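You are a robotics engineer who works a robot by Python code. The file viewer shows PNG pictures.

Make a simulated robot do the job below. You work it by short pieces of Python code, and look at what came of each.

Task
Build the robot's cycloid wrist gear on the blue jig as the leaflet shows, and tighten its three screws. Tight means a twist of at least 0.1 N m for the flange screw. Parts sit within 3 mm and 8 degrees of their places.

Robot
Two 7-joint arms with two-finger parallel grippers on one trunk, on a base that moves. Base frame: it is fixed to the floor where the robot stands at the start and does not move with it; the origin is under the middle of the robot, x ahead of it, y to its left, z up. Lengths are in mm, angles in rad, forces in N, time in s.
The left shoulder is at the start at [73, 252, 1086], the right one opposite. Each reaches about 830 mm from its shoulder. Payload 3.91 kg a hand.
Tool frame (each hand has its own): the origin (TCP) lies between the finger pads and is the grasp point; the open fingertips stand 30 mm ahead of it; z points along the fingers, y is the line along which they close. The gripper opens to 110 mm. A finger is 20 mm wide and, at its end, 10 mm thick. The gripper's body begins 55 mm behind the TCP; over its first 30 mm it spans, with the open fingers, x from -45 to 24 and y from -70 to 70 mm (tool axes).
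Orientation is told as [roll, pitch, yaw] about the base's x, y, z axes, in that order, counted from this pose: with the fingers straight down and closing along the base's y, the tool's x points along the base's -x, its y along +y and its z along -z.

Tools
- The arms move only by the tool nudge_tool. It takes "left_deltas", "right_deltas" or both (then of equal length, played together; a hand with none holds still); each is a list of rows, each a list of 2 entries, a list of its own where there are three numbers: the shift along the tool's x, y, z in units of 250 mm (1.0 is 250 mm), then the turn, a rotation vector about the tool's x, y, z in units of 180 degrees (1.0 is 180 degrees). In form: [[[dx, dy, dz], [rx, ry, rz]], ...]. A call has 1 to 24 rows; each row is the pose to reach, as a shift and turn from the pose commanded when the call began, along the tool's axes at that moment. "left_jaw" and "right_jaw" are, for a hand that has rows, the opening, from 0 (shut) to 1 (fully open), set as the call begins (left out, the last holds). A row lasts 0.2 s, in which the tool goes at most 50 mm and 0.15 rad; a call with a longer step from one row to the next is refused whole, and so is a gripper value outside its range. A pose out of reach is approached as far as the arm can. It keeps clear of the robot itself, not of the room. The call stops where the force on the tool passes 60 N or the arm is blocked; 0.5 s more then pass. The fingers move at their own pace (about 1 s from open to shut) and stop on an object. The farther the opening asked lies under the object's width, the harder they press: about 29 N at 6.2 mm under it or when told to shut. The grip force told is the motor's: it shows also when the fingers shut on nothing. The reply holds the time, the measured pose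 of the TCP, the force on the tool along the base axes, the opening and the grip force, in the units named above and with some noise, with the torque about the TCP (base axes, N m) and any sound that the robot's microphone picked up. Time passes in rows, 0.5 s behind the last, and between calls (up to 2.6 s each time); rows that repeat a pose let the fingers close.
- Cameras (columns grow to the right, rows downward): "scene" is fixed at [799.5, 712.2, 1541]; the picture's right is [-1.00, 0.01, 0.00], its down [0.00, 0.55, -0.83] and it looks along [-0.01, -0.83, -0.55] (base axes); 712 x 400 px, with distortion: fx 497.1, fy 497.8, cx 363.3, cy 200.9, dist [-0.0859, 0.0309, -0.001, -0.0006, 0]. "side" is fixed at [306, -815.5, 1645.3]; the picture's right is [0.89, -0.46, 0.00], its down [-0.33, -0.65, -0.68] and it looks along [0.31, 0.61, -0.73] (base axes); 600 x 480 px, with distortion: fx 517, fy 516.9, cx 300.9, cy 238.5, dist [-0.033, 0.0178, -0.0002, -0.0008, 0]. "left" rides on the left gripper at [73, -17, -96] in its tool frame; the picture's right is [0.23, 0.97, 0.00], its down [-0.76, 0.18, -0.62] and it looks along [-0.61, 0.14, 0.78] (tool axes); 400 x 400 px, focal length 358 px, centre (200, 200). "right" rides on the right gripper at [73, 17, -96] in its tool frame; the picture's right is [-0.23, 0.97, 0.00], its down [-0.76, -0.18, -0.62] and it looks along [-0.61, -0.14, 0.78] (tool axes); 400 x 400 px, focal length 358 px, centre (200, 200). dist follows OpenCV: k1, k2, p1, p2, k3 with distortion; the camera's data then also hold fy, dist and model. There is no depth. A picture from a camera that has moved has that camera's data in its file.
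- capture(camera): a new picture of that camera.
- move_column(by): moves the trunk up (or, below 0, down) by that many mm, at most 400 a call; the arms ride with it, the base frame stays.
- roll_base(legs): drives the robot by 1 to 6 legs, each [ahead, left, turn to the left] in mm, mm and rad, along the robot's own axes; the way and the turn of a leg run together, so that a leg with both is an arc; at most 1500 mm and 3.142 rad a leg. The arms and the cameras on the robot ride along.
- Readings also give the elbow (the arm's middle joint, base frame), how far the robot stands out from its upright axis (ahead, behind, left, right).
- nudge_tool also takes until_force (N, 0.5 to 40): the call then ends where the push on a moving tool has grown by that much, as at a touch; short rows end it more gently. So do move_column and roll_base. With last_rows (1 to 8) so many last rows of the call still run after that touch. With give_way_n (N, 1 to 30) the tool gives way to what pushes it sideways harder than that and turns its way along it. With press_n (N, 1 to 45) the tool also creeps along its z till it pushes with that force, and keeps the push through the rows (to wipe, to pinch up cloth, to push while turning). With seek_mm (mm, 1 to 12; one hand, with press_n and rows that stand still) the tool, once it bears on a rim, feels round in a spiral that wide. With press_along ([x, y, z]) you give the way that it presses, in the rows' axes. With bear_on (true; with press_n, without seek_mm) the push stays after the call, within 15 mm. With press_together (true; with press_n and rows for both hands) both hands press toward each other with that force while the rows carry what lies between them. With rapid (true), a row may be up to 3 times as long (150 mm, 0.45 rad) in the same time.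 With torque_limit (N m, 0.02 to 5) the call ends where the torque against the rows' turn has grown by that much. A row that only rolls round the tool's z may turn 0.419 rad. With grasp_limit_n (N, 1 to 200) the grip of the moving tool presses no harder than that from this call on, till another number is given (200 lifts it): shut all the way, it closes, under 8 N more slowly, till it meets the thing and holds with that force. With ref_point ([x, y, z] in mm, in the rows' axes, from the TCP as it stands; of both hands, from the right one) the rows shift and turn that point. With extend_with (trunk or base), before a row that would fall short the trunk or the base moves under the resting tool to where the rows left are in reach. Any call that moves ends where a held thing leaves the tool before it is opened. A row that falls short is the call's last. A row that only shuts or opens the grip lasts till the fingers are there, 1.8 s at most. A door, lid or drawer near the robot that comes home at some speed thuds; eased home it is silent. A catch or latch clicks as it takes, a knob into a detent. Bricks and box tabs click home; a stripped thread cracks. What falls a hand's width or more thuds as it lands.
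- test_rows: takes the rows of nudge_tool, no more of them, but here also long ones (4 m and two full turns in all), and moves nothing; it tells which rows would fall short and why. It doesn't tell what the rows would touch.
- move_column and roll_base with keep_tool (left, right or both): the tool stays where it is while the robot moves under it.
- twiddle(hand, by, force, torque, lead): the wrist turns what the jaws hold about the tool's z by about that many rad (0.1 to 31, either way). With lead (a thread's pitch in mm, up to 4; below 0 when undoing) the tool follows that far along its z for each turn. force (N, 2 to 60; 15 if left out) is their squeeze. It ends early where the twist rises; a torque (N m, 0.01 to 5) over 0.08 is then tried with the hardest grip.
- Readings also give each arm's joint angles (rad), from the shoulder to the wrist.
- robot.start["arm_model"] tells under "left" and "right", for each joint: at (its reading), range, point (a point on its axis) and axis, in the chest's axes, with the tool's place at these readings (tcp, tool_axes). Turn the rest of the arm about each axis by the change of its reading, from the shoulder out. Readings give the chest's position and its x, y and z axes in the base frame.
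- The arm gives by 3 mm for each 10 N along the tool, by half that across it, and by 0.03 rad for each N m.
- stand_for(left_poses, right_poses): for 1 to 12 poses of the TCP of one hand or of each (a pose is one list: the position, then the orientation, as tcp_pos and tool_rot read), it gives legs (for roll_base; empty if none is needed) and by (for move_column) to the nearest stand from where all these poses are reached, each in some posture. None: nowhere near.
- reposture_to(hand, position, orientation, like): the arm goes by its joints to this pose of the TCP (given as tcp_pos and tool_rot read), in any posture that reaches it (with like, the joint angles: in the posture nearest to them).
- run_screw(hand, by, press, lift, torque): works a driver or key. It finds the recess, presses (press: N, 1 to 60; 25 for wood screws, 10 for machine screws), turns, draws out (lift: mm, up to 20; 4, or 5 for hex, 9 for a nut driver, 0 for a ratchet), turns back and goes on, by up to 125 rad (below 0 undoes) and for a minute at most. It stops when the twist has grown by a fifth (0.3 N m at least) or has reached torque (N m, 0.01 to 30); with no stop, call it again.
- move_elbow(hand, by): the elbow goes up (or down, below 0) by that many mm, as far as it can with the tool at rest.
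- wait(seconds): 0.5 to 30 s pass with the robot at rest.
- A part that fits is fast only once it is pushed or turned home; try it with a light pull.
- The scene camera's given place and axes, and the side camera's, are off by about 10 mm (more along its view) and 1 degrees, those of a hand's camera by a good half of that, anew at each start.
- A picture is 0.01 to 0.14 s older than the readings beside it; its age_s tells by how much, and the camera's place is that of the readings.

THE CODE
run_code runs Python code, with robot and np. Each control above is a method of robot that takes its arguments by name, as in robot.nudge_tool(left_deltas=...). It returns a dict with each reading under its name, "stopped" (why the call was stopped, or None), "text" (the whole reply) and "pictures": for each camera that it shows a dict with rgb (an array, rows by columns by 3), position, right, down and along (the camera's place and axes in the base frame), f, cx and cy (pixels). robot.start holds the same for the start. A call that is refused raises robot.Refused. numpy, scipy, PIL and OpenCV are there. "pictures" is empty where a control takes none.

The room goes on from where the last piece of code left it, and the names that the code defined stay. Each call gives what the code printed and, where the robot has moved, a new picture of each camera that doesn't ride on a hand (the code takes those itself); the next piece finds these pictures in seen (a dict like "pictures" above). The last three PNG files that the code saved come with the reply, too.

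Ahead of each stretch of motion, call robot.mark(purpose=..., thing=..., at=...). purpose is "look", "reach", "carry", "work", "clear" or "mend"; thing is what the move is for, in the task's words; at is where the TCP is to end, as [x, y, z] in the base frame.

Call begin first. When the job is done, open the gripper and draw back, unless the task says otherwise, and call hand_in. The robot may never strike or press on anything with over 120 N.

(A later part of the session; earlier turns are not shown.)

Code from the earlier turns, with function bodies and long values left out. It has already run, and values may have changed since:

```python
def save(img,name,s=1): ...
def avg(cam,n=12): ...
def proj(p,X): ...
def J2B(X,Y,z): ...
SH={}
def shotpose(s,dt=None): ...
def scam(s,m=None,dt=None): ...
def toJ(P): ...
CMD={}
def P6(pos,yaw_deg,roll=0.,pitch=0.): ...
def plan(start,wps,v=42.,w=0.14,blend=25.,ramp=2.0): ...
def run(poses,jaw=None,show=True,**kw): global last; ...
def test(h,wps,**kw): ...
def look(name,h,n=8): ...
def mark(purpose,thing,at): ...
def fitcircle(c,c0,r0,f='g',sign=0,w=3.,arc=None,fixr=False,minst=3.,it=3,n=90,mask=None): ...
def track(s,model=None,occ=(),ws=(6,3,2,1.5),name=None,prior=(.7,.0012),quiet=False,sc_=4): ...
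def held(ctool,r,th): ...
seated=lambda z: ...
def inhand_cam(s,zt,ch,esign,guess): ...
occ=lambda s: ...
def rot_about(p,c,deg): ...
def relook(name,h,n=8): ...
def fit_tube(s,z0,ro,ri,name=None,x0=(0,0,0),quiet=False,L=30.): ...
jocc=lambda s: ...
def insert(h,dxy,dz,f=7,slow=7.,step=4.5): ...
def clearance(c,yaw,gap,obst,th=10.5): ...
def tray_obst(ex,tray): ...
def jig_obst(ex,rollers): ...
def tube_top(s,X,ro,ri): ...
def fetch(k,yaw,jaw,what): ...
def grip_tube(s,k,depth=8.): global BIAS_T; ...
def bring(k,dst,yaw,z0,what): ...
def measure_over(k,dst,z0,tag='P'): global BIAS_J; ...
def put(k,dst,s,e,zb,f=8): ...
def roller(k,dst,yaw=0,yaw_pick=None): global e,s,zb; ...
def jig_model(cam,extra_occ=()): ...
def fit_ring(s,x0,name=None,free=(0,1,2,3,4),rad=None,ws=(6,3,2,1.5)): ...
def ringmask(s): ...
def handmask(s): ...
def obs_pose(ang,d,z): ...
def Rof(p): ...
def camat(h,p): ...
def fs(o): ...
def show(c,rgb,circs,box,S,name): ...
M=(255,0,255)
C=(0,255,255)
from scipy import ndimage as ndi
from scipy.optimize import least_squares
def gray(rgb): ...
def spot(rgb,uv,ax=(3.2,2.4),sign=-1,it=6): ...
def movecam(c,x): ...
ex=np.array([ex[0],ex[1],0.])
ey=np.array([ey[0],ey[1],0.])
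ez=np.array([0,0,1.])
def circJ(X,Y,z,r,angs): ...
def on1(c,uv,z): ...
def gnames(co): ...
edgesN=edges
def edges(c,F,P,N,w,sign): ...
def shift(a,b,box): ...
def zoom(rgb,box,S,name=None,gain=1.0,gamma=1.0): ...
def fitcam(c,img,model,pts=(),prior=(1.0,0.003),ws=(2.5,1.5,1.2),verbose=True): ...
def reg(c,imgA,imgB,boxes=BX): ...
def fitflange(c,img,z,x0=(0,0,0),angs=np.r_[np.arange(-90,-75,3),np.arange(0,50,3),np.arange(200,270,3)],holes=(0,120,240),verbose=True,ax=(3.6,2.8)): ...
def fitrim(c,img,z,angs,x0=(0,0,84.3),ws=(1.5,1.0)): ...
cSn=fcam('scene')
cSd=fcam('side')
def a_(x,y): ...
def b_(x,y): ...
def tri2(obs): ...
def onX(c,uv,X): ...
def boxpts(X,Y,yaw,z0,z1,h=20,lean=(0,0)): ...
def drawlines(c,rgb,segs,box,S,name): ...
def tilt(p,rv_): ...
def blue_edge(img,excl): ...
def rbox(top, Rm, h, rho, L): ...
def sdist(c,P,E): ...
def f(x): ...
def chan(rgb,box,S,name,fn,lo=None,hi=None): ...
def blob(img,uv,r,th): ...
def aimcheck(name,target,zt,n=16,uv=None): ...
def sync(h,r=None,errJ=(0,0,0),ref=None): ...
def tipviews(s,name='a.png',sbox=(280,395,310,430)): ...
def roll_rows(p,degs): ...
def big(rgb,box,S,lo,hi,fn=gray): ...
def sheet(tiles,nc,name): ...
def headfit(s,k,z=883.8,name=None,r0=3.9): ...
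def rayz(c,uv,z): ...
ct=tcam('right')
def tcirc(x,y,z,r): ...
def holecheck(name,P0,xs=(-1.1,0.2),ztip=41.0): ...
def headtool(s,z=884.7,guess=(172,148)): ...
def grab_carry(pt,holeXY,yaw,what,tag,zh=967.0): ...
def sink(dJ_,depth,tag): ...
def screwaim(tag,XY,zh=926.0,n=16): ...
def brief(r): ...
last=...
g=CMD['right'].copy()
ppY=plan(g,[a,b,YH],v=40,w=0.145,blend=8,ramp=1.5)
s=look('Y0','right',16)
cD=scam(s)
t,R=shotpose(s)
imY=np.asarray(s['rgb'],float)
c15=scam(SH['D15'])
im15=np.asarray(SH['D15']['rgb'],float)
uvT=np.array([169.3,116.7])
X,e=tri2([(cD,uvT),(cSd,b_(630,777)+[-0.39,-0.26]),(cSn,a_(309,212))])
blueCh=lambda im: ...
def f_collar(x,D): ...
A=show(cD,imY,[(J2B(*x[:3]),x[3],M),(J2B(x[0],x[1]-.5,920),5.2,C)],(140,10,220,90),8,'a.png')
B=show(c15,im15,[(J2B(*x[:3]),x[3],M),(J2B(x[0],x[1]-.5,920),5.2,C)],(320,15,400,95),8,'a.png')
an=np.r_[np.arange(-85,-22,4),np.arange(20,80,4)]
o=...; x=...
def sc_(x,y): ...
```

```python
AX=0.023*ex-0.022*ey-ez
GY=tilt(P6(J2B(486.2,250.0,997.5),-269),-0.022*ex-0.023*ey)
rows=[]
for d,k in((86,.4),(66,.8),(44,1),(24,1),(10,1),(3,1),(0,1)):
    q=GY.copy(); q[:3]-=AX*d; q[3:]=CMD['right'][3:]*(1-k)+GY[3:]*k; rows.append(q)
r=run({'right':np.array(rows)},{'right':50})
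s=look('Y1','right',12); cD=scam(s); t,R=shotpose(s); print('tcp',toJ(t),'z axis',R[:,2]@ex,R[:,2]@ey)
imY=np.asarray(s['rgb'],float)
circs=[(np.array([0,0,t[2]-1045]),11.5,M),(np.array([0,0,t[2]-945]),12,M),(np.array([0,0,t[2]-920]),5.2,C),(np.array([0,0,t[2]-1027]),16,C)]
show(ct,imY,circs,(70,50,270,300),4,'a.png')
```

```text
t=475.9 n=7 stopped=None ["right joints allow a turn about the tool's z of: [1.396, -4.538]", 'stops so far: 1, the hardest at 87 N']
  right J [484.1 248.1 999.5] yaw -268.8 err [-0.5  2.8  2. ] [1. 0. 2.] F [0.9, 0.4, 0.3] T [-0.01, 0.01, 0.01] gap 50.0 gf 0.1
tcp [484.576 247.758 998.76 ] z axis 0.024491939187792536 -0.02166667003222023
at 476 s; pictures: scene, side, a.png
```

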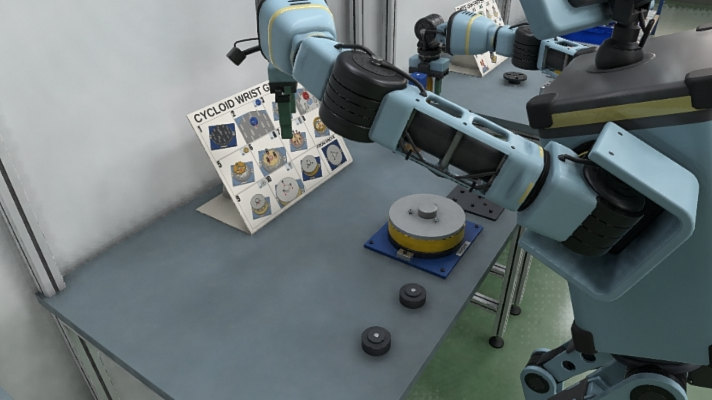

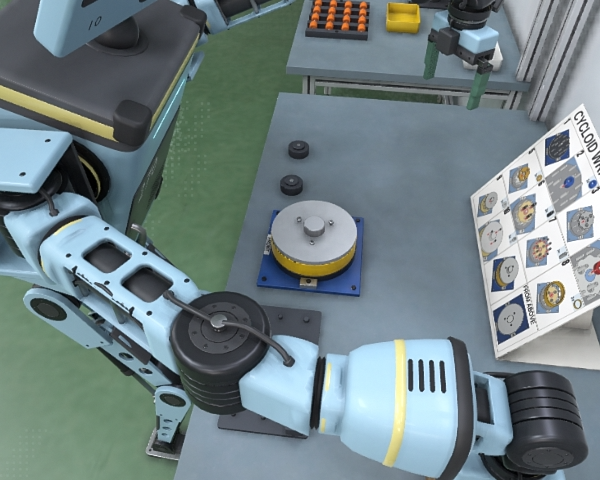

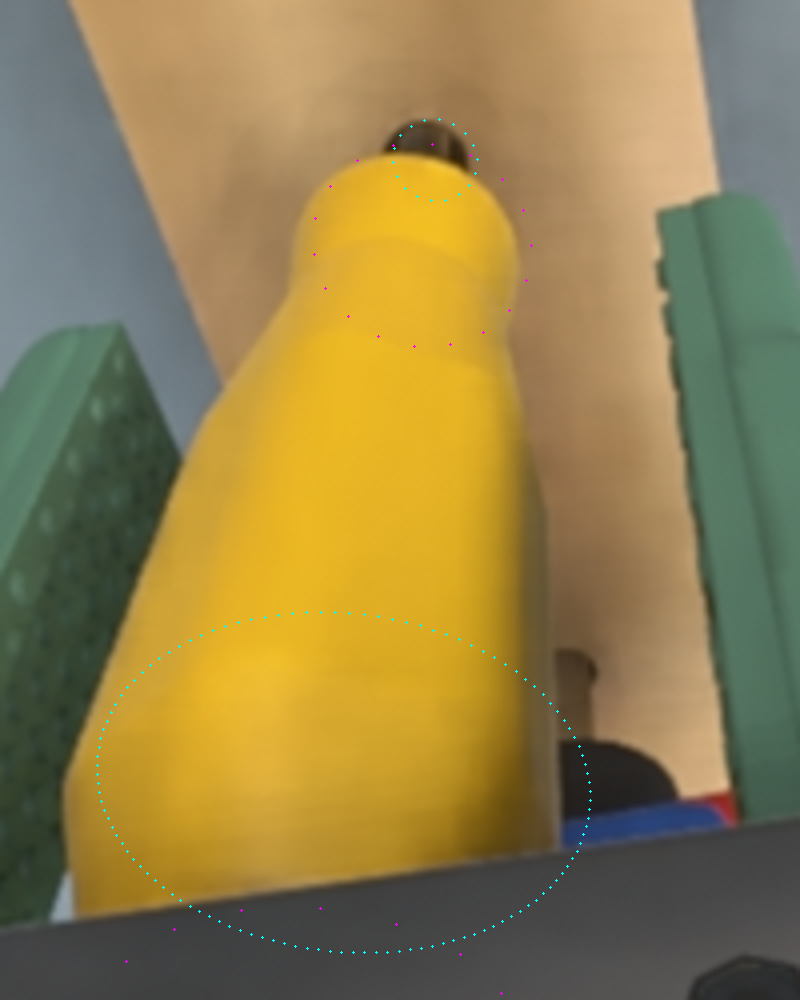

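```python
p=CMD['right'].copy(); p[:3]+=Rof(p)@np.array([0,-1.4,0.5])
r=run({'right':np.array([p]*4)},{'right':0})
s=look('Y2','right',12); cD=scam(s); t,R=shotpose(s); print('tcp',toJ(t),'z axis',R[:,2]@ex,R[:,2]@ey)
GRIP3_CMD=CMD['right'].copy(); GRIP3_T,GRIP3_R=t.copy(),R.copy(); GRIP3_READ=np.r_[last['right_tcp_pos'],last['right_tool_rot']]
circs=[(np.array([0,0,t[2]-1045]),11.5,M),(np.array([0,0,t[2]-945]),12,M),(np.array([0,0,t[2]-920]),5.2,C),(np.array([0,0,t[2]-1027]),16,C)]
show(ct,s['rgb'],circs,(70,50,270,300),4,'a.png')
```

```text
t=476.8 n=4 stopped=None ['left_mean force: [-0.14, 0.03, 0.12]', 'right_mean force: [0.0, -0.1, 0.13]', "right joints allow a turn about the tool's z of: [1.396, -4.538]", 'stops so far: 1, the hardest at 87 N']
  right J [485.5 249.2 997.7] yaw -269.1 err [-1.4  1.8  0.7] [-0.  0. -2.] F [0.5, 0.2, 0.1] T [-0.02, -0.03, 0.0] gap 26.8 gf 28.9
tcp [486.212 248.211 998.067] z axis 0.022824673205898347 -0.021508156290342827
at 477 s; pictures: scene, side, a.png
```

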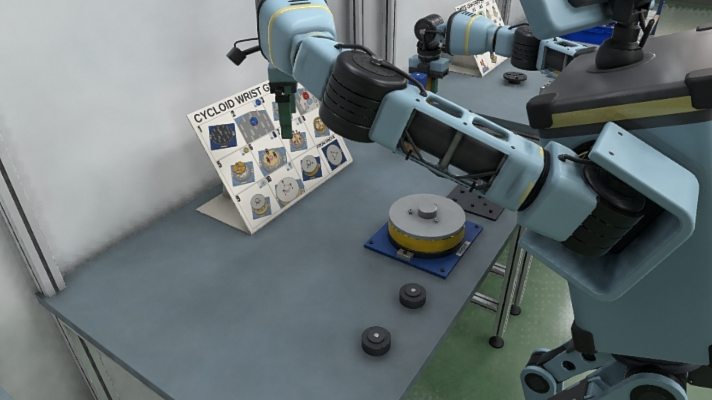

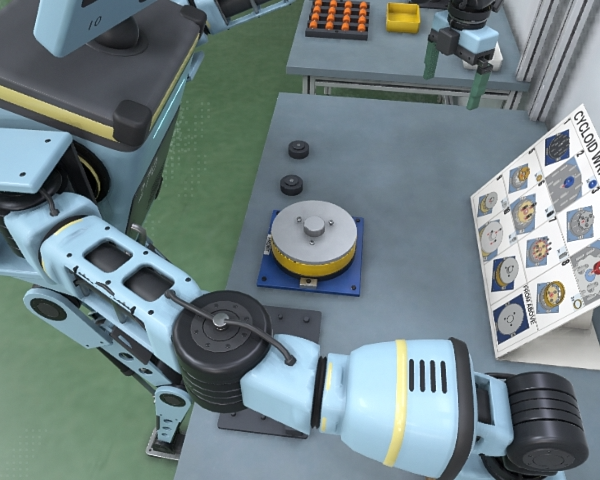

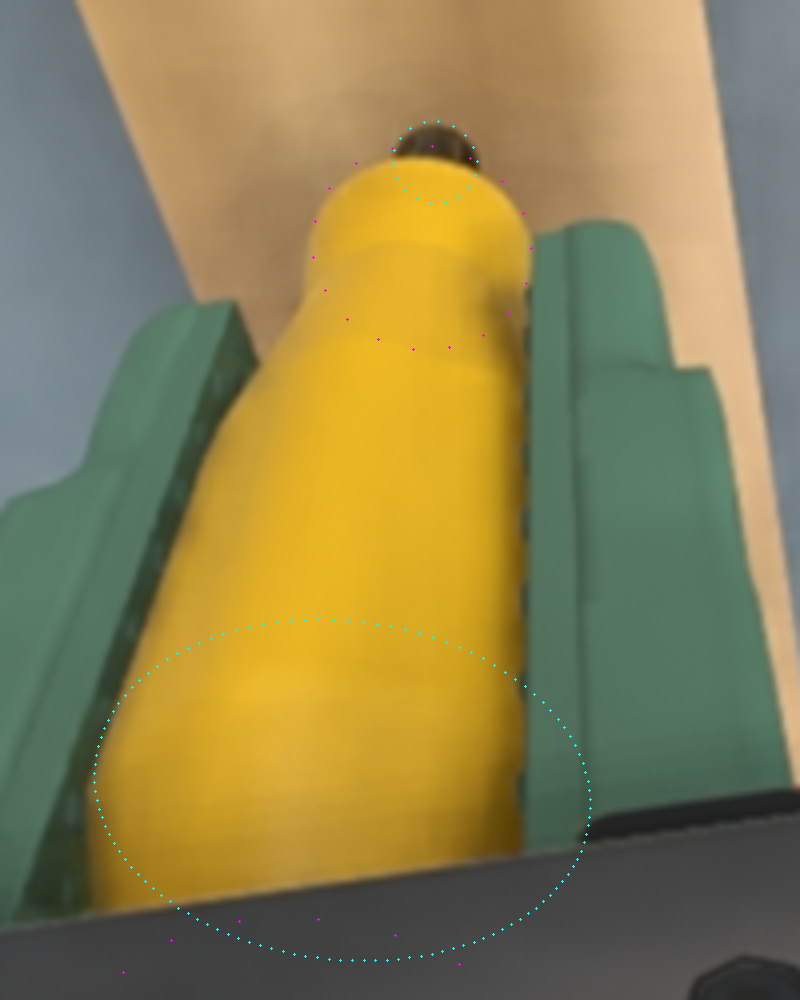

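```python
TIPT=np.array([-0.6,-0.2,141.8])
W0=P6(J2B(37.6,-0.2,1073),-140)
mark('carry','hand driver to the first flange screw',W0[:3])
g=CMD['right'].copy(); lift=[]
for d in(8,24,46,70,90):
    p=g.copy(); p[:3]-=AX*d; lift.append(p)
a=lift[-1].copy(); a[2]+=12; a[:3]-=10*ey
b=P6(J2B(465,140,1104),-243); c=P6(J2B(60,8,1100),-143); d=W0.copy(); d[2]=1092
pl_=plan(a,[b,c,d],v=44,w=0.145,blend=22,ramp=1.2)
dn=[]
for z in(1079,1073):
    q=W0.copy(); q[2]=z; dn.append(q)
pp=np.vstack([lift,[a],pl_,dn]); print(len(pp),[(np.round(toJ(p[:3])).tolist(),round(np.degrees(p[5])+33.4)) for p in pp[4:]])
test('right',[a,b,c,W0])
```

```text
25 [([484.0, 253.0, 1087.0], -269), ([484.0, 243.0, 1099.0], -269), ([481.0, 225.0, 1100.0], -264), ([475.0, 193.0, 1101.0], -256), ([469.0, 161.0, 1103.0], -248), ([453.0, 137.0, 1104.0], -240), ([421.0, 126.0, 1104.0], -232), ([388.0, 115.0, 1103.0], -224), ([356.0, 104.0, 1103.0], -216), ([323.0, 94.0, 1103.0], -208), ([290.0, 83.0, 1102.0], -200), ([258.0, 72.0, 1102.0], -192), ([225.0, 62.0, 1102.0], -184), ([192.0, 51.0, 1101.0], -176), ([160.0, 41.0, 1101.0], -168), ([127.0, 30.0, 1101.0], -160), ([95.0, 19.0, 1100.0], -152), ([60.0, 8.0, 1099.0], -143), ([38.0, -0.0, 1092.0], -140), ([38.0, -0.0, 1079.0], -140), ([38.0, -0.0, 1073.0], -140)]
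test: 21 every row is in reach
at 477 s; pictures: scene, side
```

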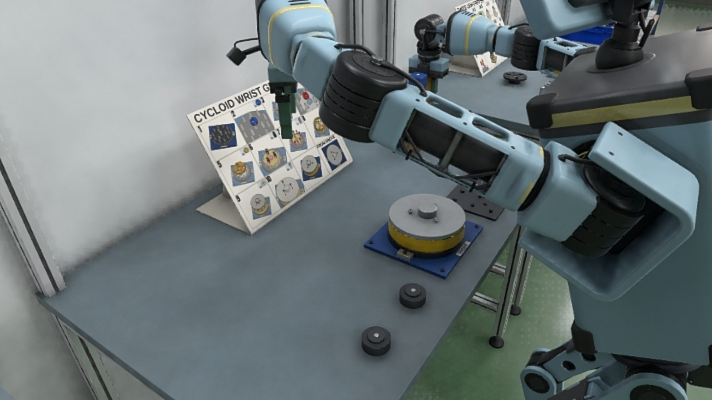

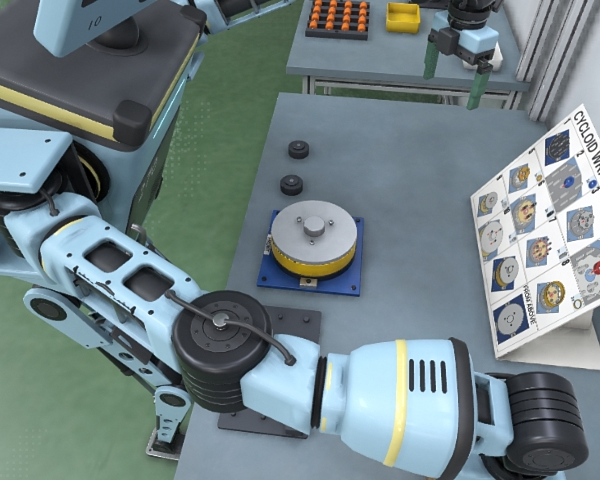

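```python
lift=[]
for d_ in(10,32,62,88):
    p=g.copy(); p[:3]-=AX*d_; lift.append(p)
pp=np.vstack([lift,[a],pl_,dn])
r=run({'right':pp})
def screwaim(tag,XY,zh=926.0,n=16):
    s=look(tag,'right',n); c=scam(s); t,R=shotpose(s)
    tip=t+R@TIPT; print('tcp',toJ(t),'tip',toJ(tip),'z axis',np.array([R[:,2]@ex,R[:,2]@ey]))
    P=np.array(J2B(XY[0],XY[1],zh)); under=tip.copy(); under[2]=zh
    circs=[(P,4.4,M),(under,4.4,(255,255,0)),(tip,2.5,C)]
    A=show(c,s['rgb'],circs,(160,26,210,86),14,'a.png')
    sl=look(tag+'l','left',8); SC=avg('scene',12); s['scene']=SC
    sheet([zoom(sl['rgb'],(120,210,210,300),7,gain=1.2),zoom(SC['rgb'],(400,175,463,238),10,gain=1.3)],2,'c.png')
    return s,c,t,R
s,cD,t,R=screwaim('W0',(37.8,-0.6),zh=921.4); save(s['rgb'],'b.png',2)
```

```text
t=482.1 n=24 stopped=None ["right joints allow a turn about the tool's z of: [2.094, -3.84]", 'stops so far: 1, the hardest at 87 N']
  right J [  36.5   -2.1 1070.8] yaw -140.3 err [-1.   2.  -2.2] [ 6. -1. -6.] F [-0.6, 0.5, -0.6] T [-0.03, 0.02, -0.02] gap 26.8 gf 28.7
tcp [  37.314   -3.289 1071.346] tip [ 38.172  -3.545 929.548] z axis [0.004 0.002]
at 482 s; pictures: scene, side, a.png, c.png, b.png
```

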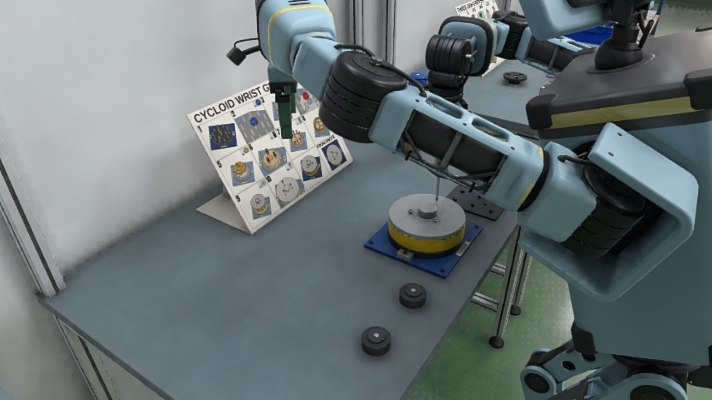

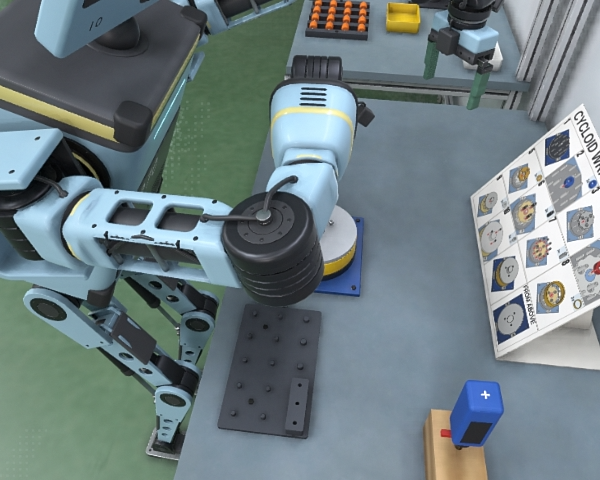

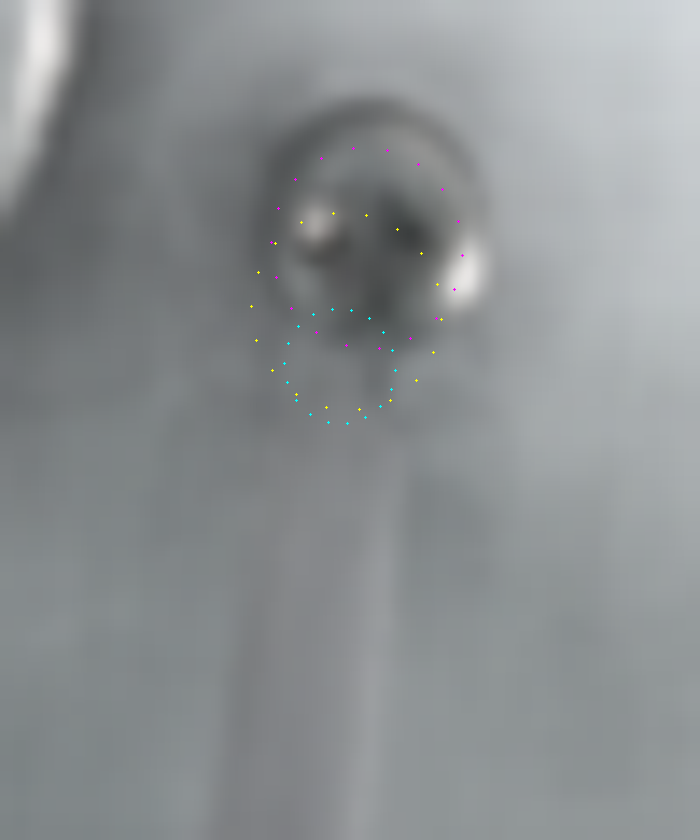

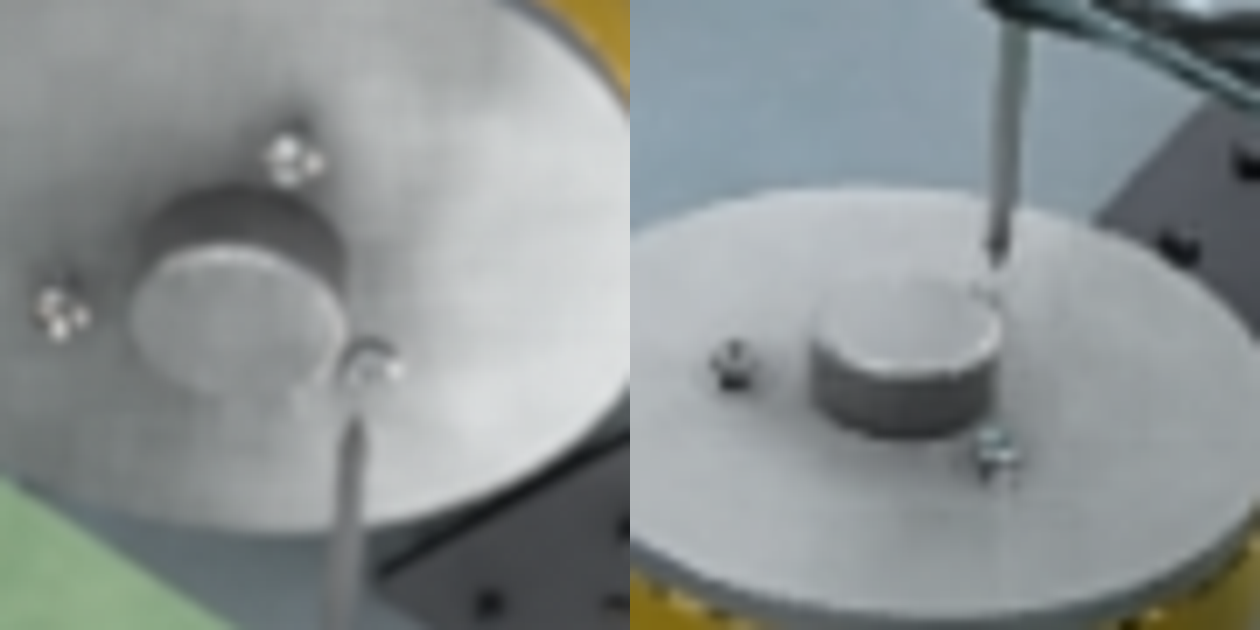

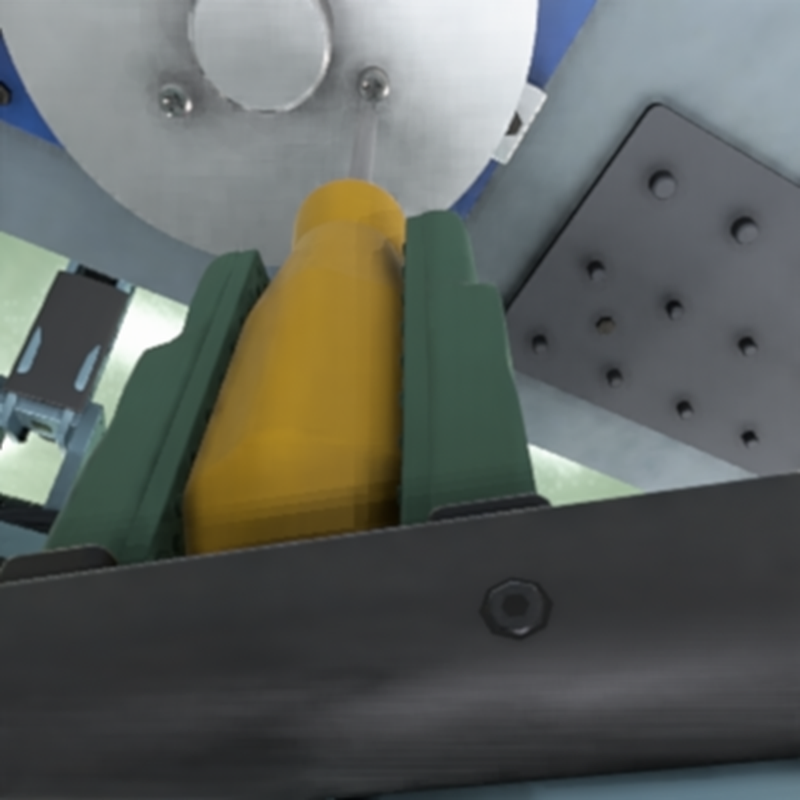

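```python
p=CMD['right'].copy(); q1=p.copy(); q1[:3]+=1.7*ey; q2=p.copy(); q2[:3]+=2.7*ey-0.1*ex; q2[2]-=0.5
r=run({'right':np.array([q1,q2])})
s,cD,t,R=screwaim('W1',(38.0,-0.4),zh=921.4,n=8)
```

```text
t=482.8 n=2 stopped=None ["right joints allow a turn about the tool's z of: [2.094, -3.84]", 'stops so far: 1, the hardest at 87 N']
  right J [  36.     0.4 1070.6] yaw -140.3 err [-0.9  2.4 -1.9] [ 6. -1. -6.] F [0.1, -0.1, -1.9] T [-0.01, 0.0, 0.02] gap 26.8 gf 28.7
tcp [  36.527   -0.521 1070.699] tip [ 37.46   -0.75  928.901] z axis [0.005 0.003]
at 483 s; pictures: scene, side, a.png, c.png
```

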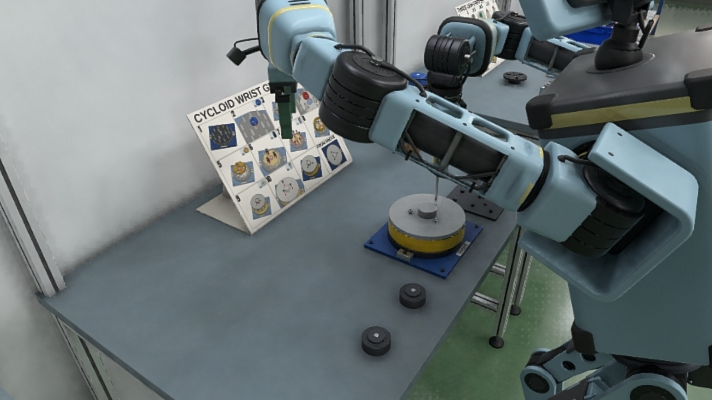

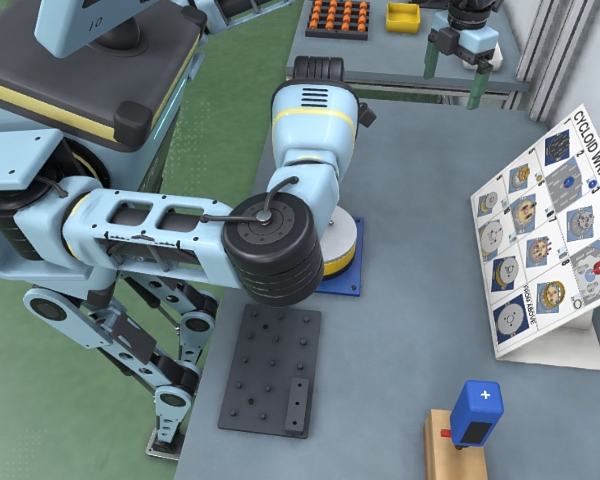

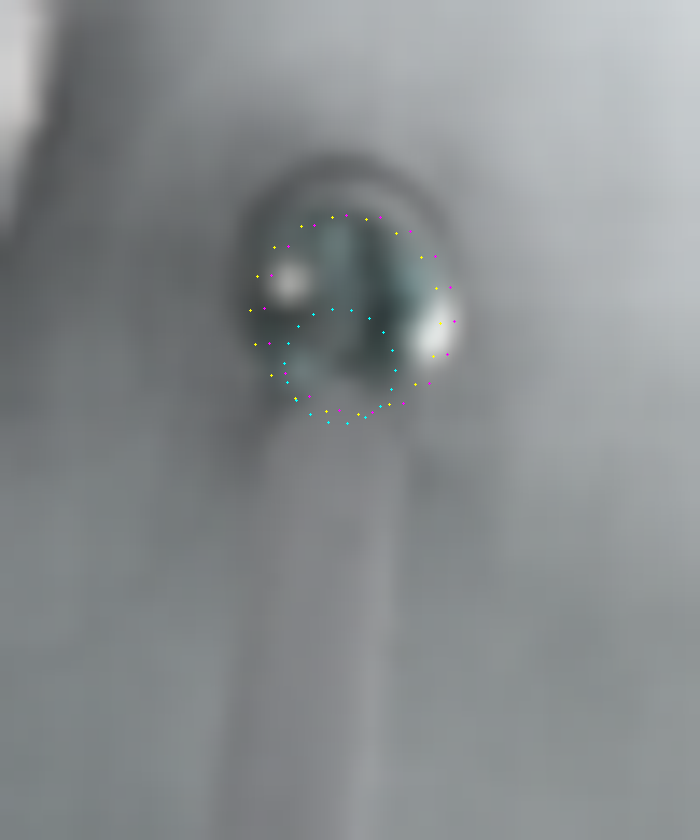

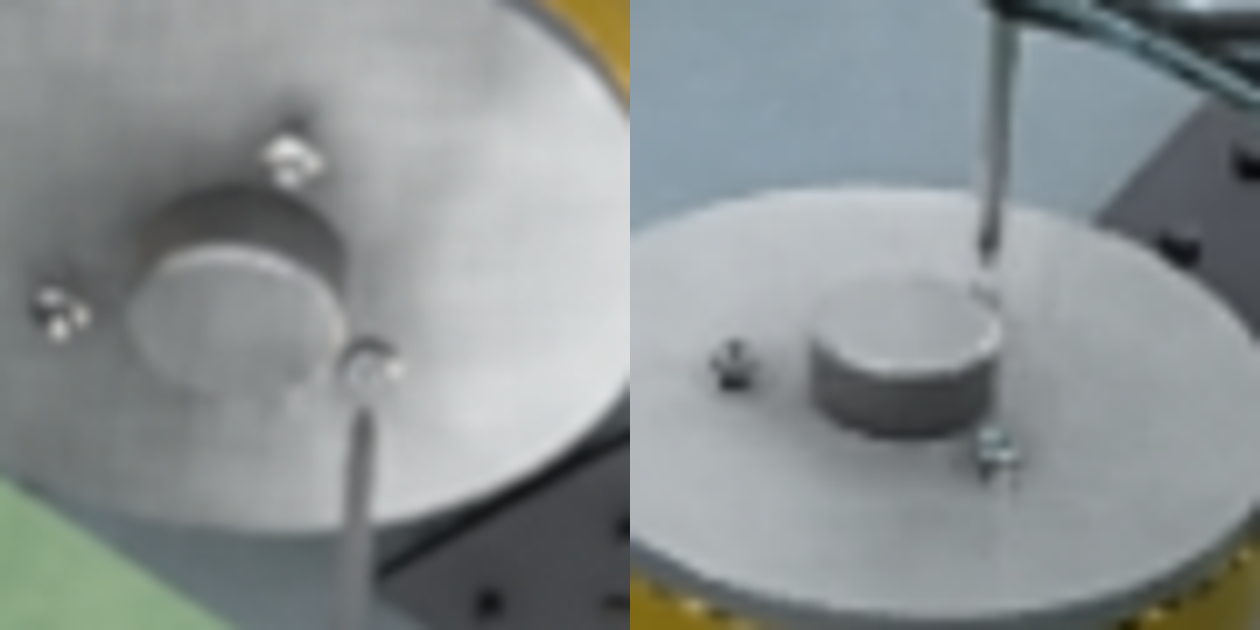

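```python
mark('work','first flange screw',J2B(37,0,1061))
try:
    r=robot.run_screw(hand='right',by=12,press=25,lift=4,torque=0.22); last=r; brief(r)
except robot.Refused as e: print('refused',e)
s,cD,t,R=screwaim('W2',(38.0,-0.4),zh=921.4,n=6); save(s['rgb'],'b.png',2)
```

```text
time_s: 545.4
right_tcp_pos: [633.1, -226.7, 1062.0]
right_tool_rot: [0.0, 0.017, -1.038]
right_force: [-0.5, 0.6, -0.7]
right_mean force: [-0.16, -0.07, 2.98]
right_wrist_torque: [-0.06, 0.03, -0.01]
right_finger_gap: 26.7
right_gripper_force: 28.8
right_joint angles: [1.96, 0.295, -1.374, 1.909, -1.478, 1.749, -1.061]
stops so far: 1, the hardest at 87 N
turned: 0.0
stopped: the bit has found no recess
tcp [  36.432   -1.686 1061.858] tip [ 35.903  -3.363 920.067] z axis [-0.007 -0.015]
at 545 s; pictures: scene, side, a.png, c.png, b.png
```

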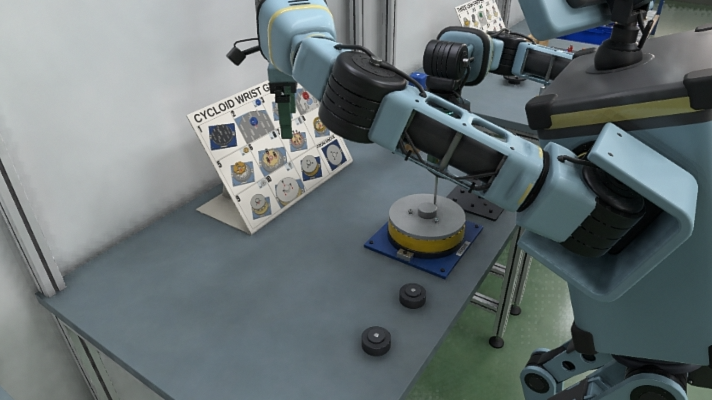

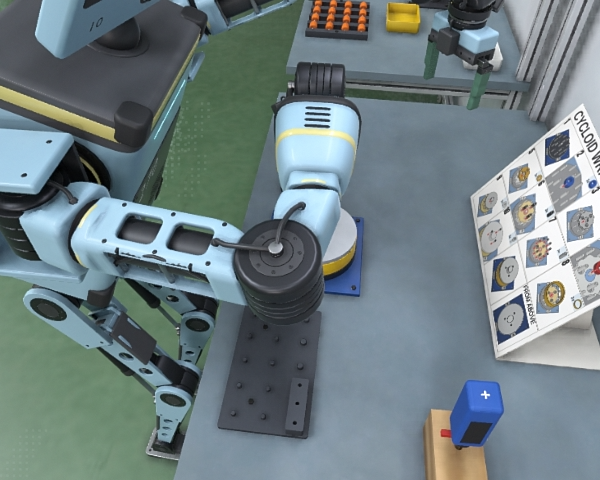

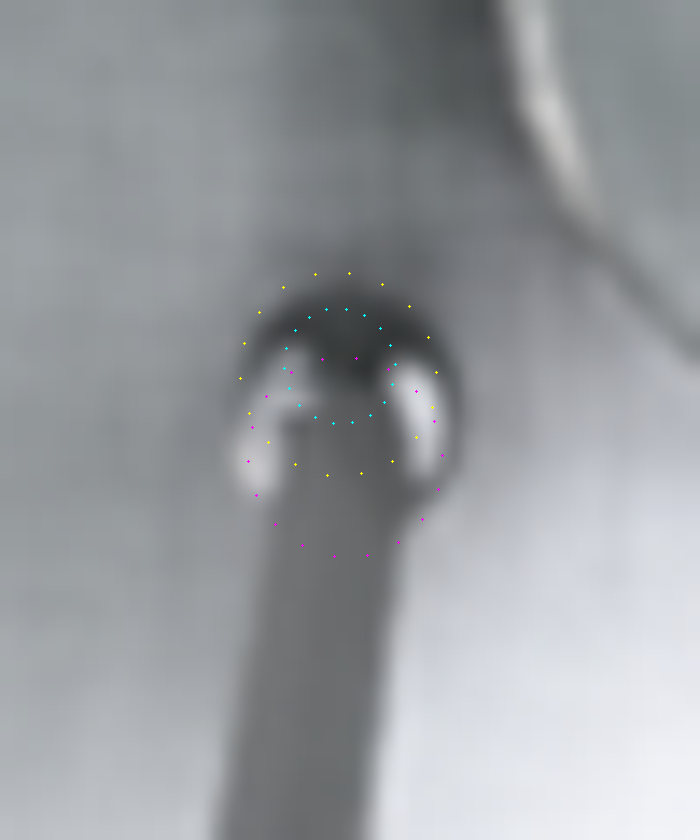

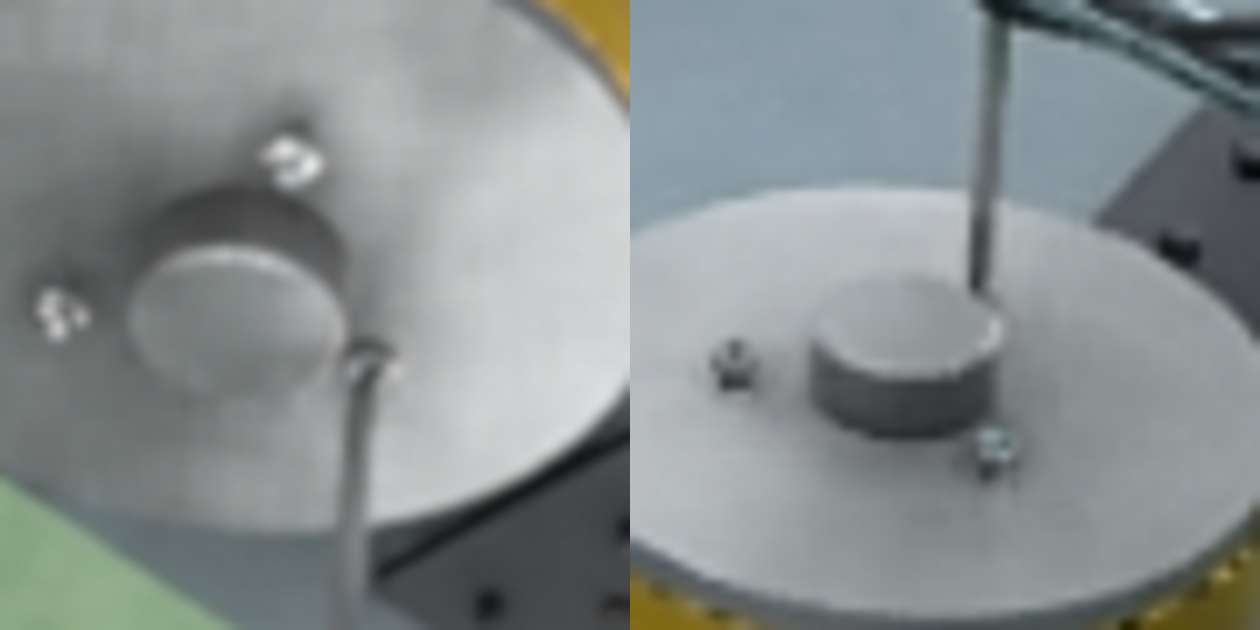

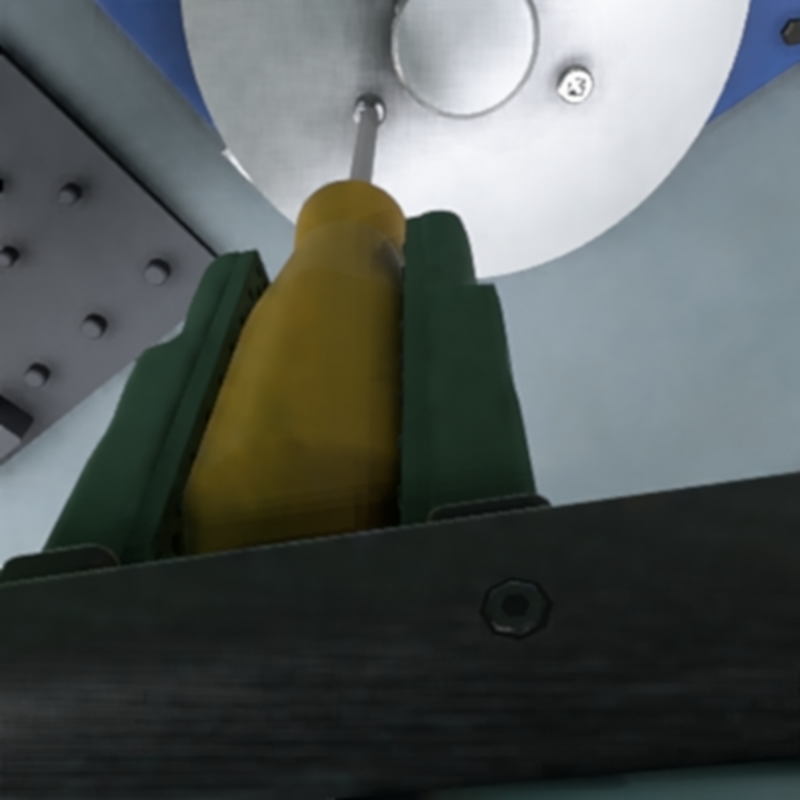

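```python
s=look('W2','right',40); cD=scam(s); t,R=shotpose(s); imW=np.asarray(s['rgb'],float)
A=chan(imW,(170,40,200,76),20,None,gray,45,190); B=chan(SH['W1']['rgb'],(170,34,200,70),20,None,gray,70,160); sheet([A,B],2,'a.png')
print('tcp',toJ(t),'z axis',R[:,2]@ex,R[:,2]@ey)
print('head centre in tool',rayz(ct,[184.2,55.9],t[2]-921.4))
for nm,ss,an in[('W2',s,np.r_[np.arange(-80,40,2),np.arange(110,170,2)]),('W1',SH['W1'],np.r_[np.arange(-30,60,2),np.arange(200,270,2)])]:
    print(nm,fitrim(scam(ss),np.asarray(ss['rgb'],float),917.4,an,(1,-1,84.2),ws=(5,2,1.2)))
# shaft axis in the picture
for v in(62,68,74,80,86):
    row=gray(imW)[v,165:200]; g_=np.gradient(ndi.gaussian_filter1d(row,.7)); l_=165+g_.argmin(); r_=165+g_.argmax(); print(v,l_,r_,[np.round(rayz(ct,[(l_+r_)/2,v],z),1) for z in(100,)])
```

```text
tcp [  36.432   -1.686 1061.858] z axis -0.0068501187185074945 -0.015014821474117743
head centre in tool [ -2.771  -0.415 140.458]
W2 (array([ 0.6 , -1.44, 84.  ]), np.int64(45), np.float64(0.07))
W1 (array([ 0.57, -0.39, 83.8 ]), np.int64(53), np.float64(0.1))
62 179 190 [array([  5.9,   3.7, 100. ])]
68 178 188 [array([  3. ,   2.2, 100. ])]
74 177 187 [array([  0. ,   0.8, 100. ])]
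80 176 186 [array([ -3. ,  -0.5, 100. ])]
86 175 186 [array([ -6.2,  -1.6, 100. ])]
at 545 s; pictures: a.png
```

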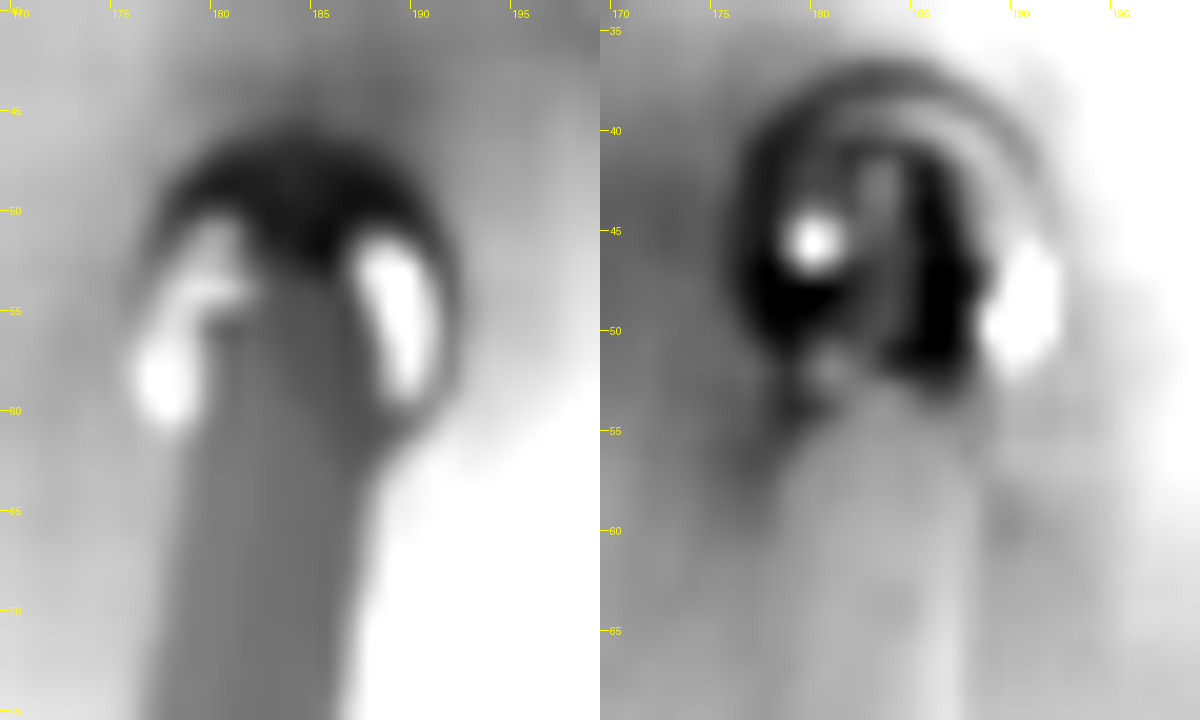

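```python
REFP=[-3.2,-0.5,140.0]
def turn(degs,press=None,tq=None,dz=None,shift=(0,0),**kw):
    """degs: positive = clockwise from above (about the tool's +z)"""
    global last
    rows=[[[shift[0]/250,shift[1]/250,(0 if dz is None else dz[i])/250],[0,0,d/180]] for i,d in enumerate(degs)]
    k=dict(right_deltas=rows,ref_point=REFP,**kw)
    if press: k['press_n']=press
    if tq: k['torque_limit']=tq
    r=robot.nudge_tool(**k); last=r
    P=np.r_[r['right_tcp_pos'],r['right_tool_rot']]; Rm=Rof(P); tip=P[:3]+Rm@np.array(REFP)
    print('t',r['time_s'],'stop:',r['stopped'],'| tip',toJ(tip).round(1),'yaw',round(np.degrees(P[5])+33.4,1),'j7',r['right_joint angles'][6],'F',r['right_force'],r.get('right_mean force'),'T',r['right_wrist_torque'],'tilt',np.round([Rm[:,2]@ex,Rm[:,2]@ey],3),[l for l in r['text'].split('\n') if 'sound' in l or 'heard' in l or 'stops so far' in l])
    return r
mark('work','first flange screw',J2B(37,0,1059))
r=turn([0,0,0]+list(np.arange(4,85,4.0)),press=22,tq=0.2)
s=look('W3','right',4); t,R=shotpose(s); print('tcp',toJ(t)); zoom(s['rgb'],(160,30,210,110),10,'a.png',gain=1.2)
```

```text
t 551.1 stop: None | tip [ 34.1   0.8 920.4] yaw -110.0 j7 0.389 F [0.4, -0.6, 21.8] None T [0.01, 0.14, 0.04] tilt [-0.009 -0.01 ] ['stops so far: 1, the hardest at 87 N']
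tcp [  33.73     2.089 1060.579]
at 551 s; pictures: scene, side, a.png
```

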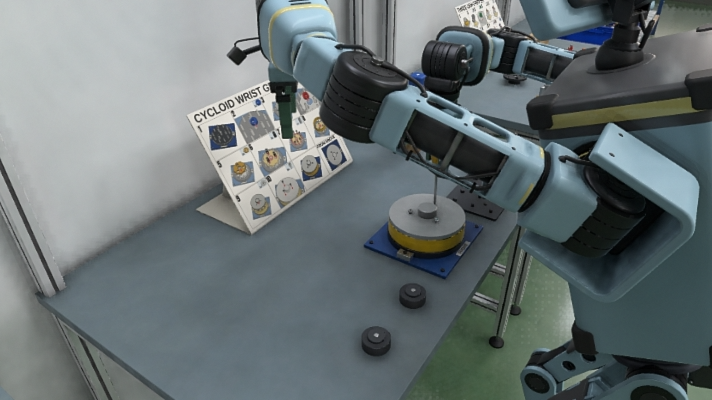

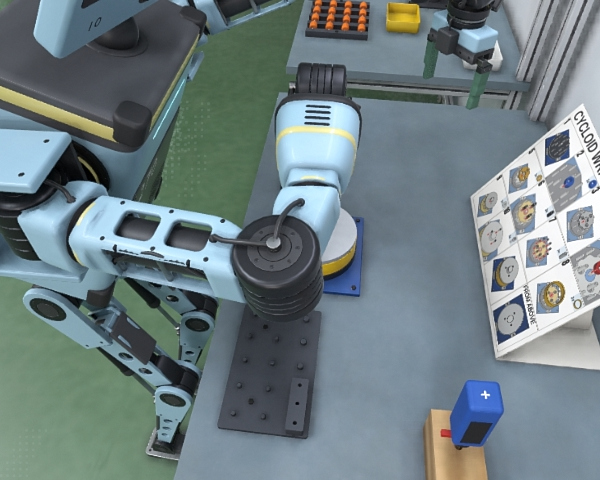

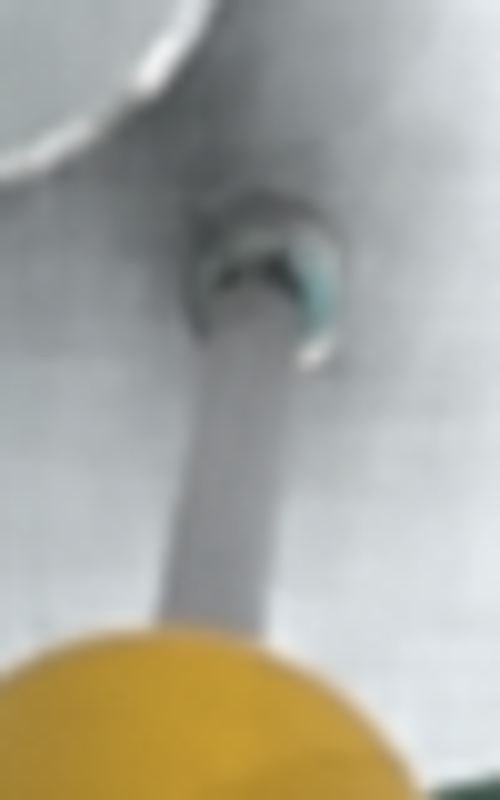

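```python
REFP=[0.0,0.0,139.0]
def turn(degs,press=None,tq=None,sh=None,**kw):
    """degs: positive = clockwise from above (about the tool's +z); sh: per-row shifts in tool axes (mm)"""
    global last
    sh=np.zeros((len(degs),3)) if sh is None else np.array(sh,float)
    rows=[[(sh[i]/250).tolist(),[0,0,float(d)/180]] for i,d in enumerate(degs)]
    k=dict(right_deltas=rows,**kw)
    if press: k['press_n']=press
    if tq: k['torque_limit']=tq
    r=robot.nudge_tool(**k); last=r
    P=np.r_[r['right_tcp_pos'],r['right_tool_rot']]; Rm=Rof(P); tip=P[:3]+Rm@np.array(REFP)
    print('t',r['time_s'],'stop:',r['stopped'],'| axis at tip',toJ(tip).round(1),'yaw',round(np.degrees(P[5])+33.4,1),'j7',r['right_joint angles'][6],'F',r['right_force'],r.get('right_mean force'),'T',r['right_wrist_torque'],'tilt',np.round([Rm[:,2]@ex,Rm[:,2]@ey],3),[l for l in r['text'].split('\n') if not l.startswith(('left','right','chest','stands','robot x','trunk','time'))])
    return r
degs=[0,0,0,0]+list(np.arange(5,101,5.0))
sh=[np.array([-4.2,0.4,0])*min(1,(i+1)/4) for i in range(len(degs))]
r=turn(degs,press=20,tq=0.2,sh=sh)
s=look('W4','right',4); t,R=shotpose(s); print('tcp',toJ(t)); zoom(s['rgb'],(160,30,210,110),10,'a.png',gain=1.2)
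```

```text
t 556.7 stop: None | axis at tip [ 37.7   1.2 922.4] yaw 150.3 j7 2.126 F [-0.8, -1.8, 18.3] None T [-0.22, 0.09, 0.03] tilt [-0.001 -0.011] ['stops so far: 1, the hardest at 87 N']
tcp [  37.735    1.789 1060.919]
at 557 s; pictures: scene, side, a.png
```

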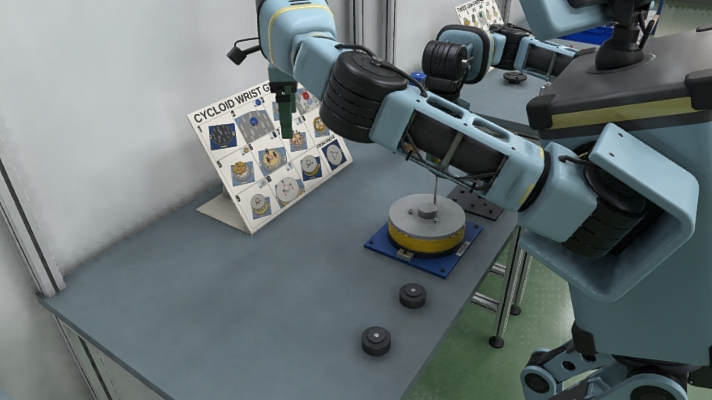

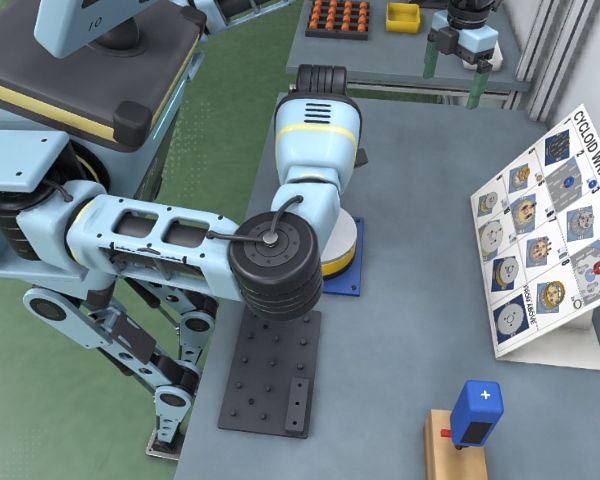

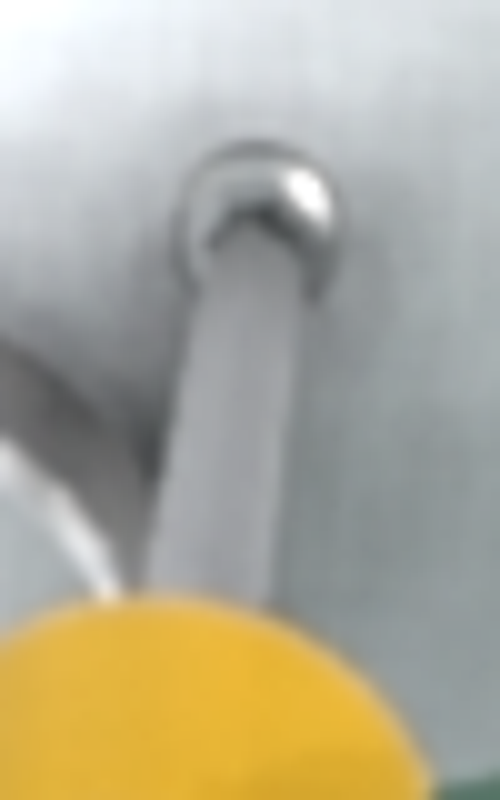

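```python
s4=look('W4','right',16)
r=turn(list(np.arange(4.5,45.1,4.5)),press=20,tq=0.2)
s5=look('W5','right',16); t,R=shotpose(s5); print('tcp',toJ(t))
sheet([big(SH[k]['rgb'],(172,40,200,72),17,50,220) for k in('W3','W4','W5')],3,'a.png')
sl=look('W5l','left',12)
sheet([zoom(SH[k]['rgb'],(160,250,186,276),14,gain=1.2) for k in('OB4','OB8','V3l','W0l','W2l','W5l')],3,'c.png')
```

```text
t 559.1 stop: None | axis at tip [ 37.7   0.6 921.8] yaw 105.2 j7 2.911 F [-1.4, -0.9, 19.7] None T [-0.09, 0.15, 0.01] tilt [-0.006 -0.012] ['stops so far: 1, the hardest at 87 N']
tcp [  39.142    1.081 1060.414]
at 559 s; pictures: scene, side, a.png, c.png
```

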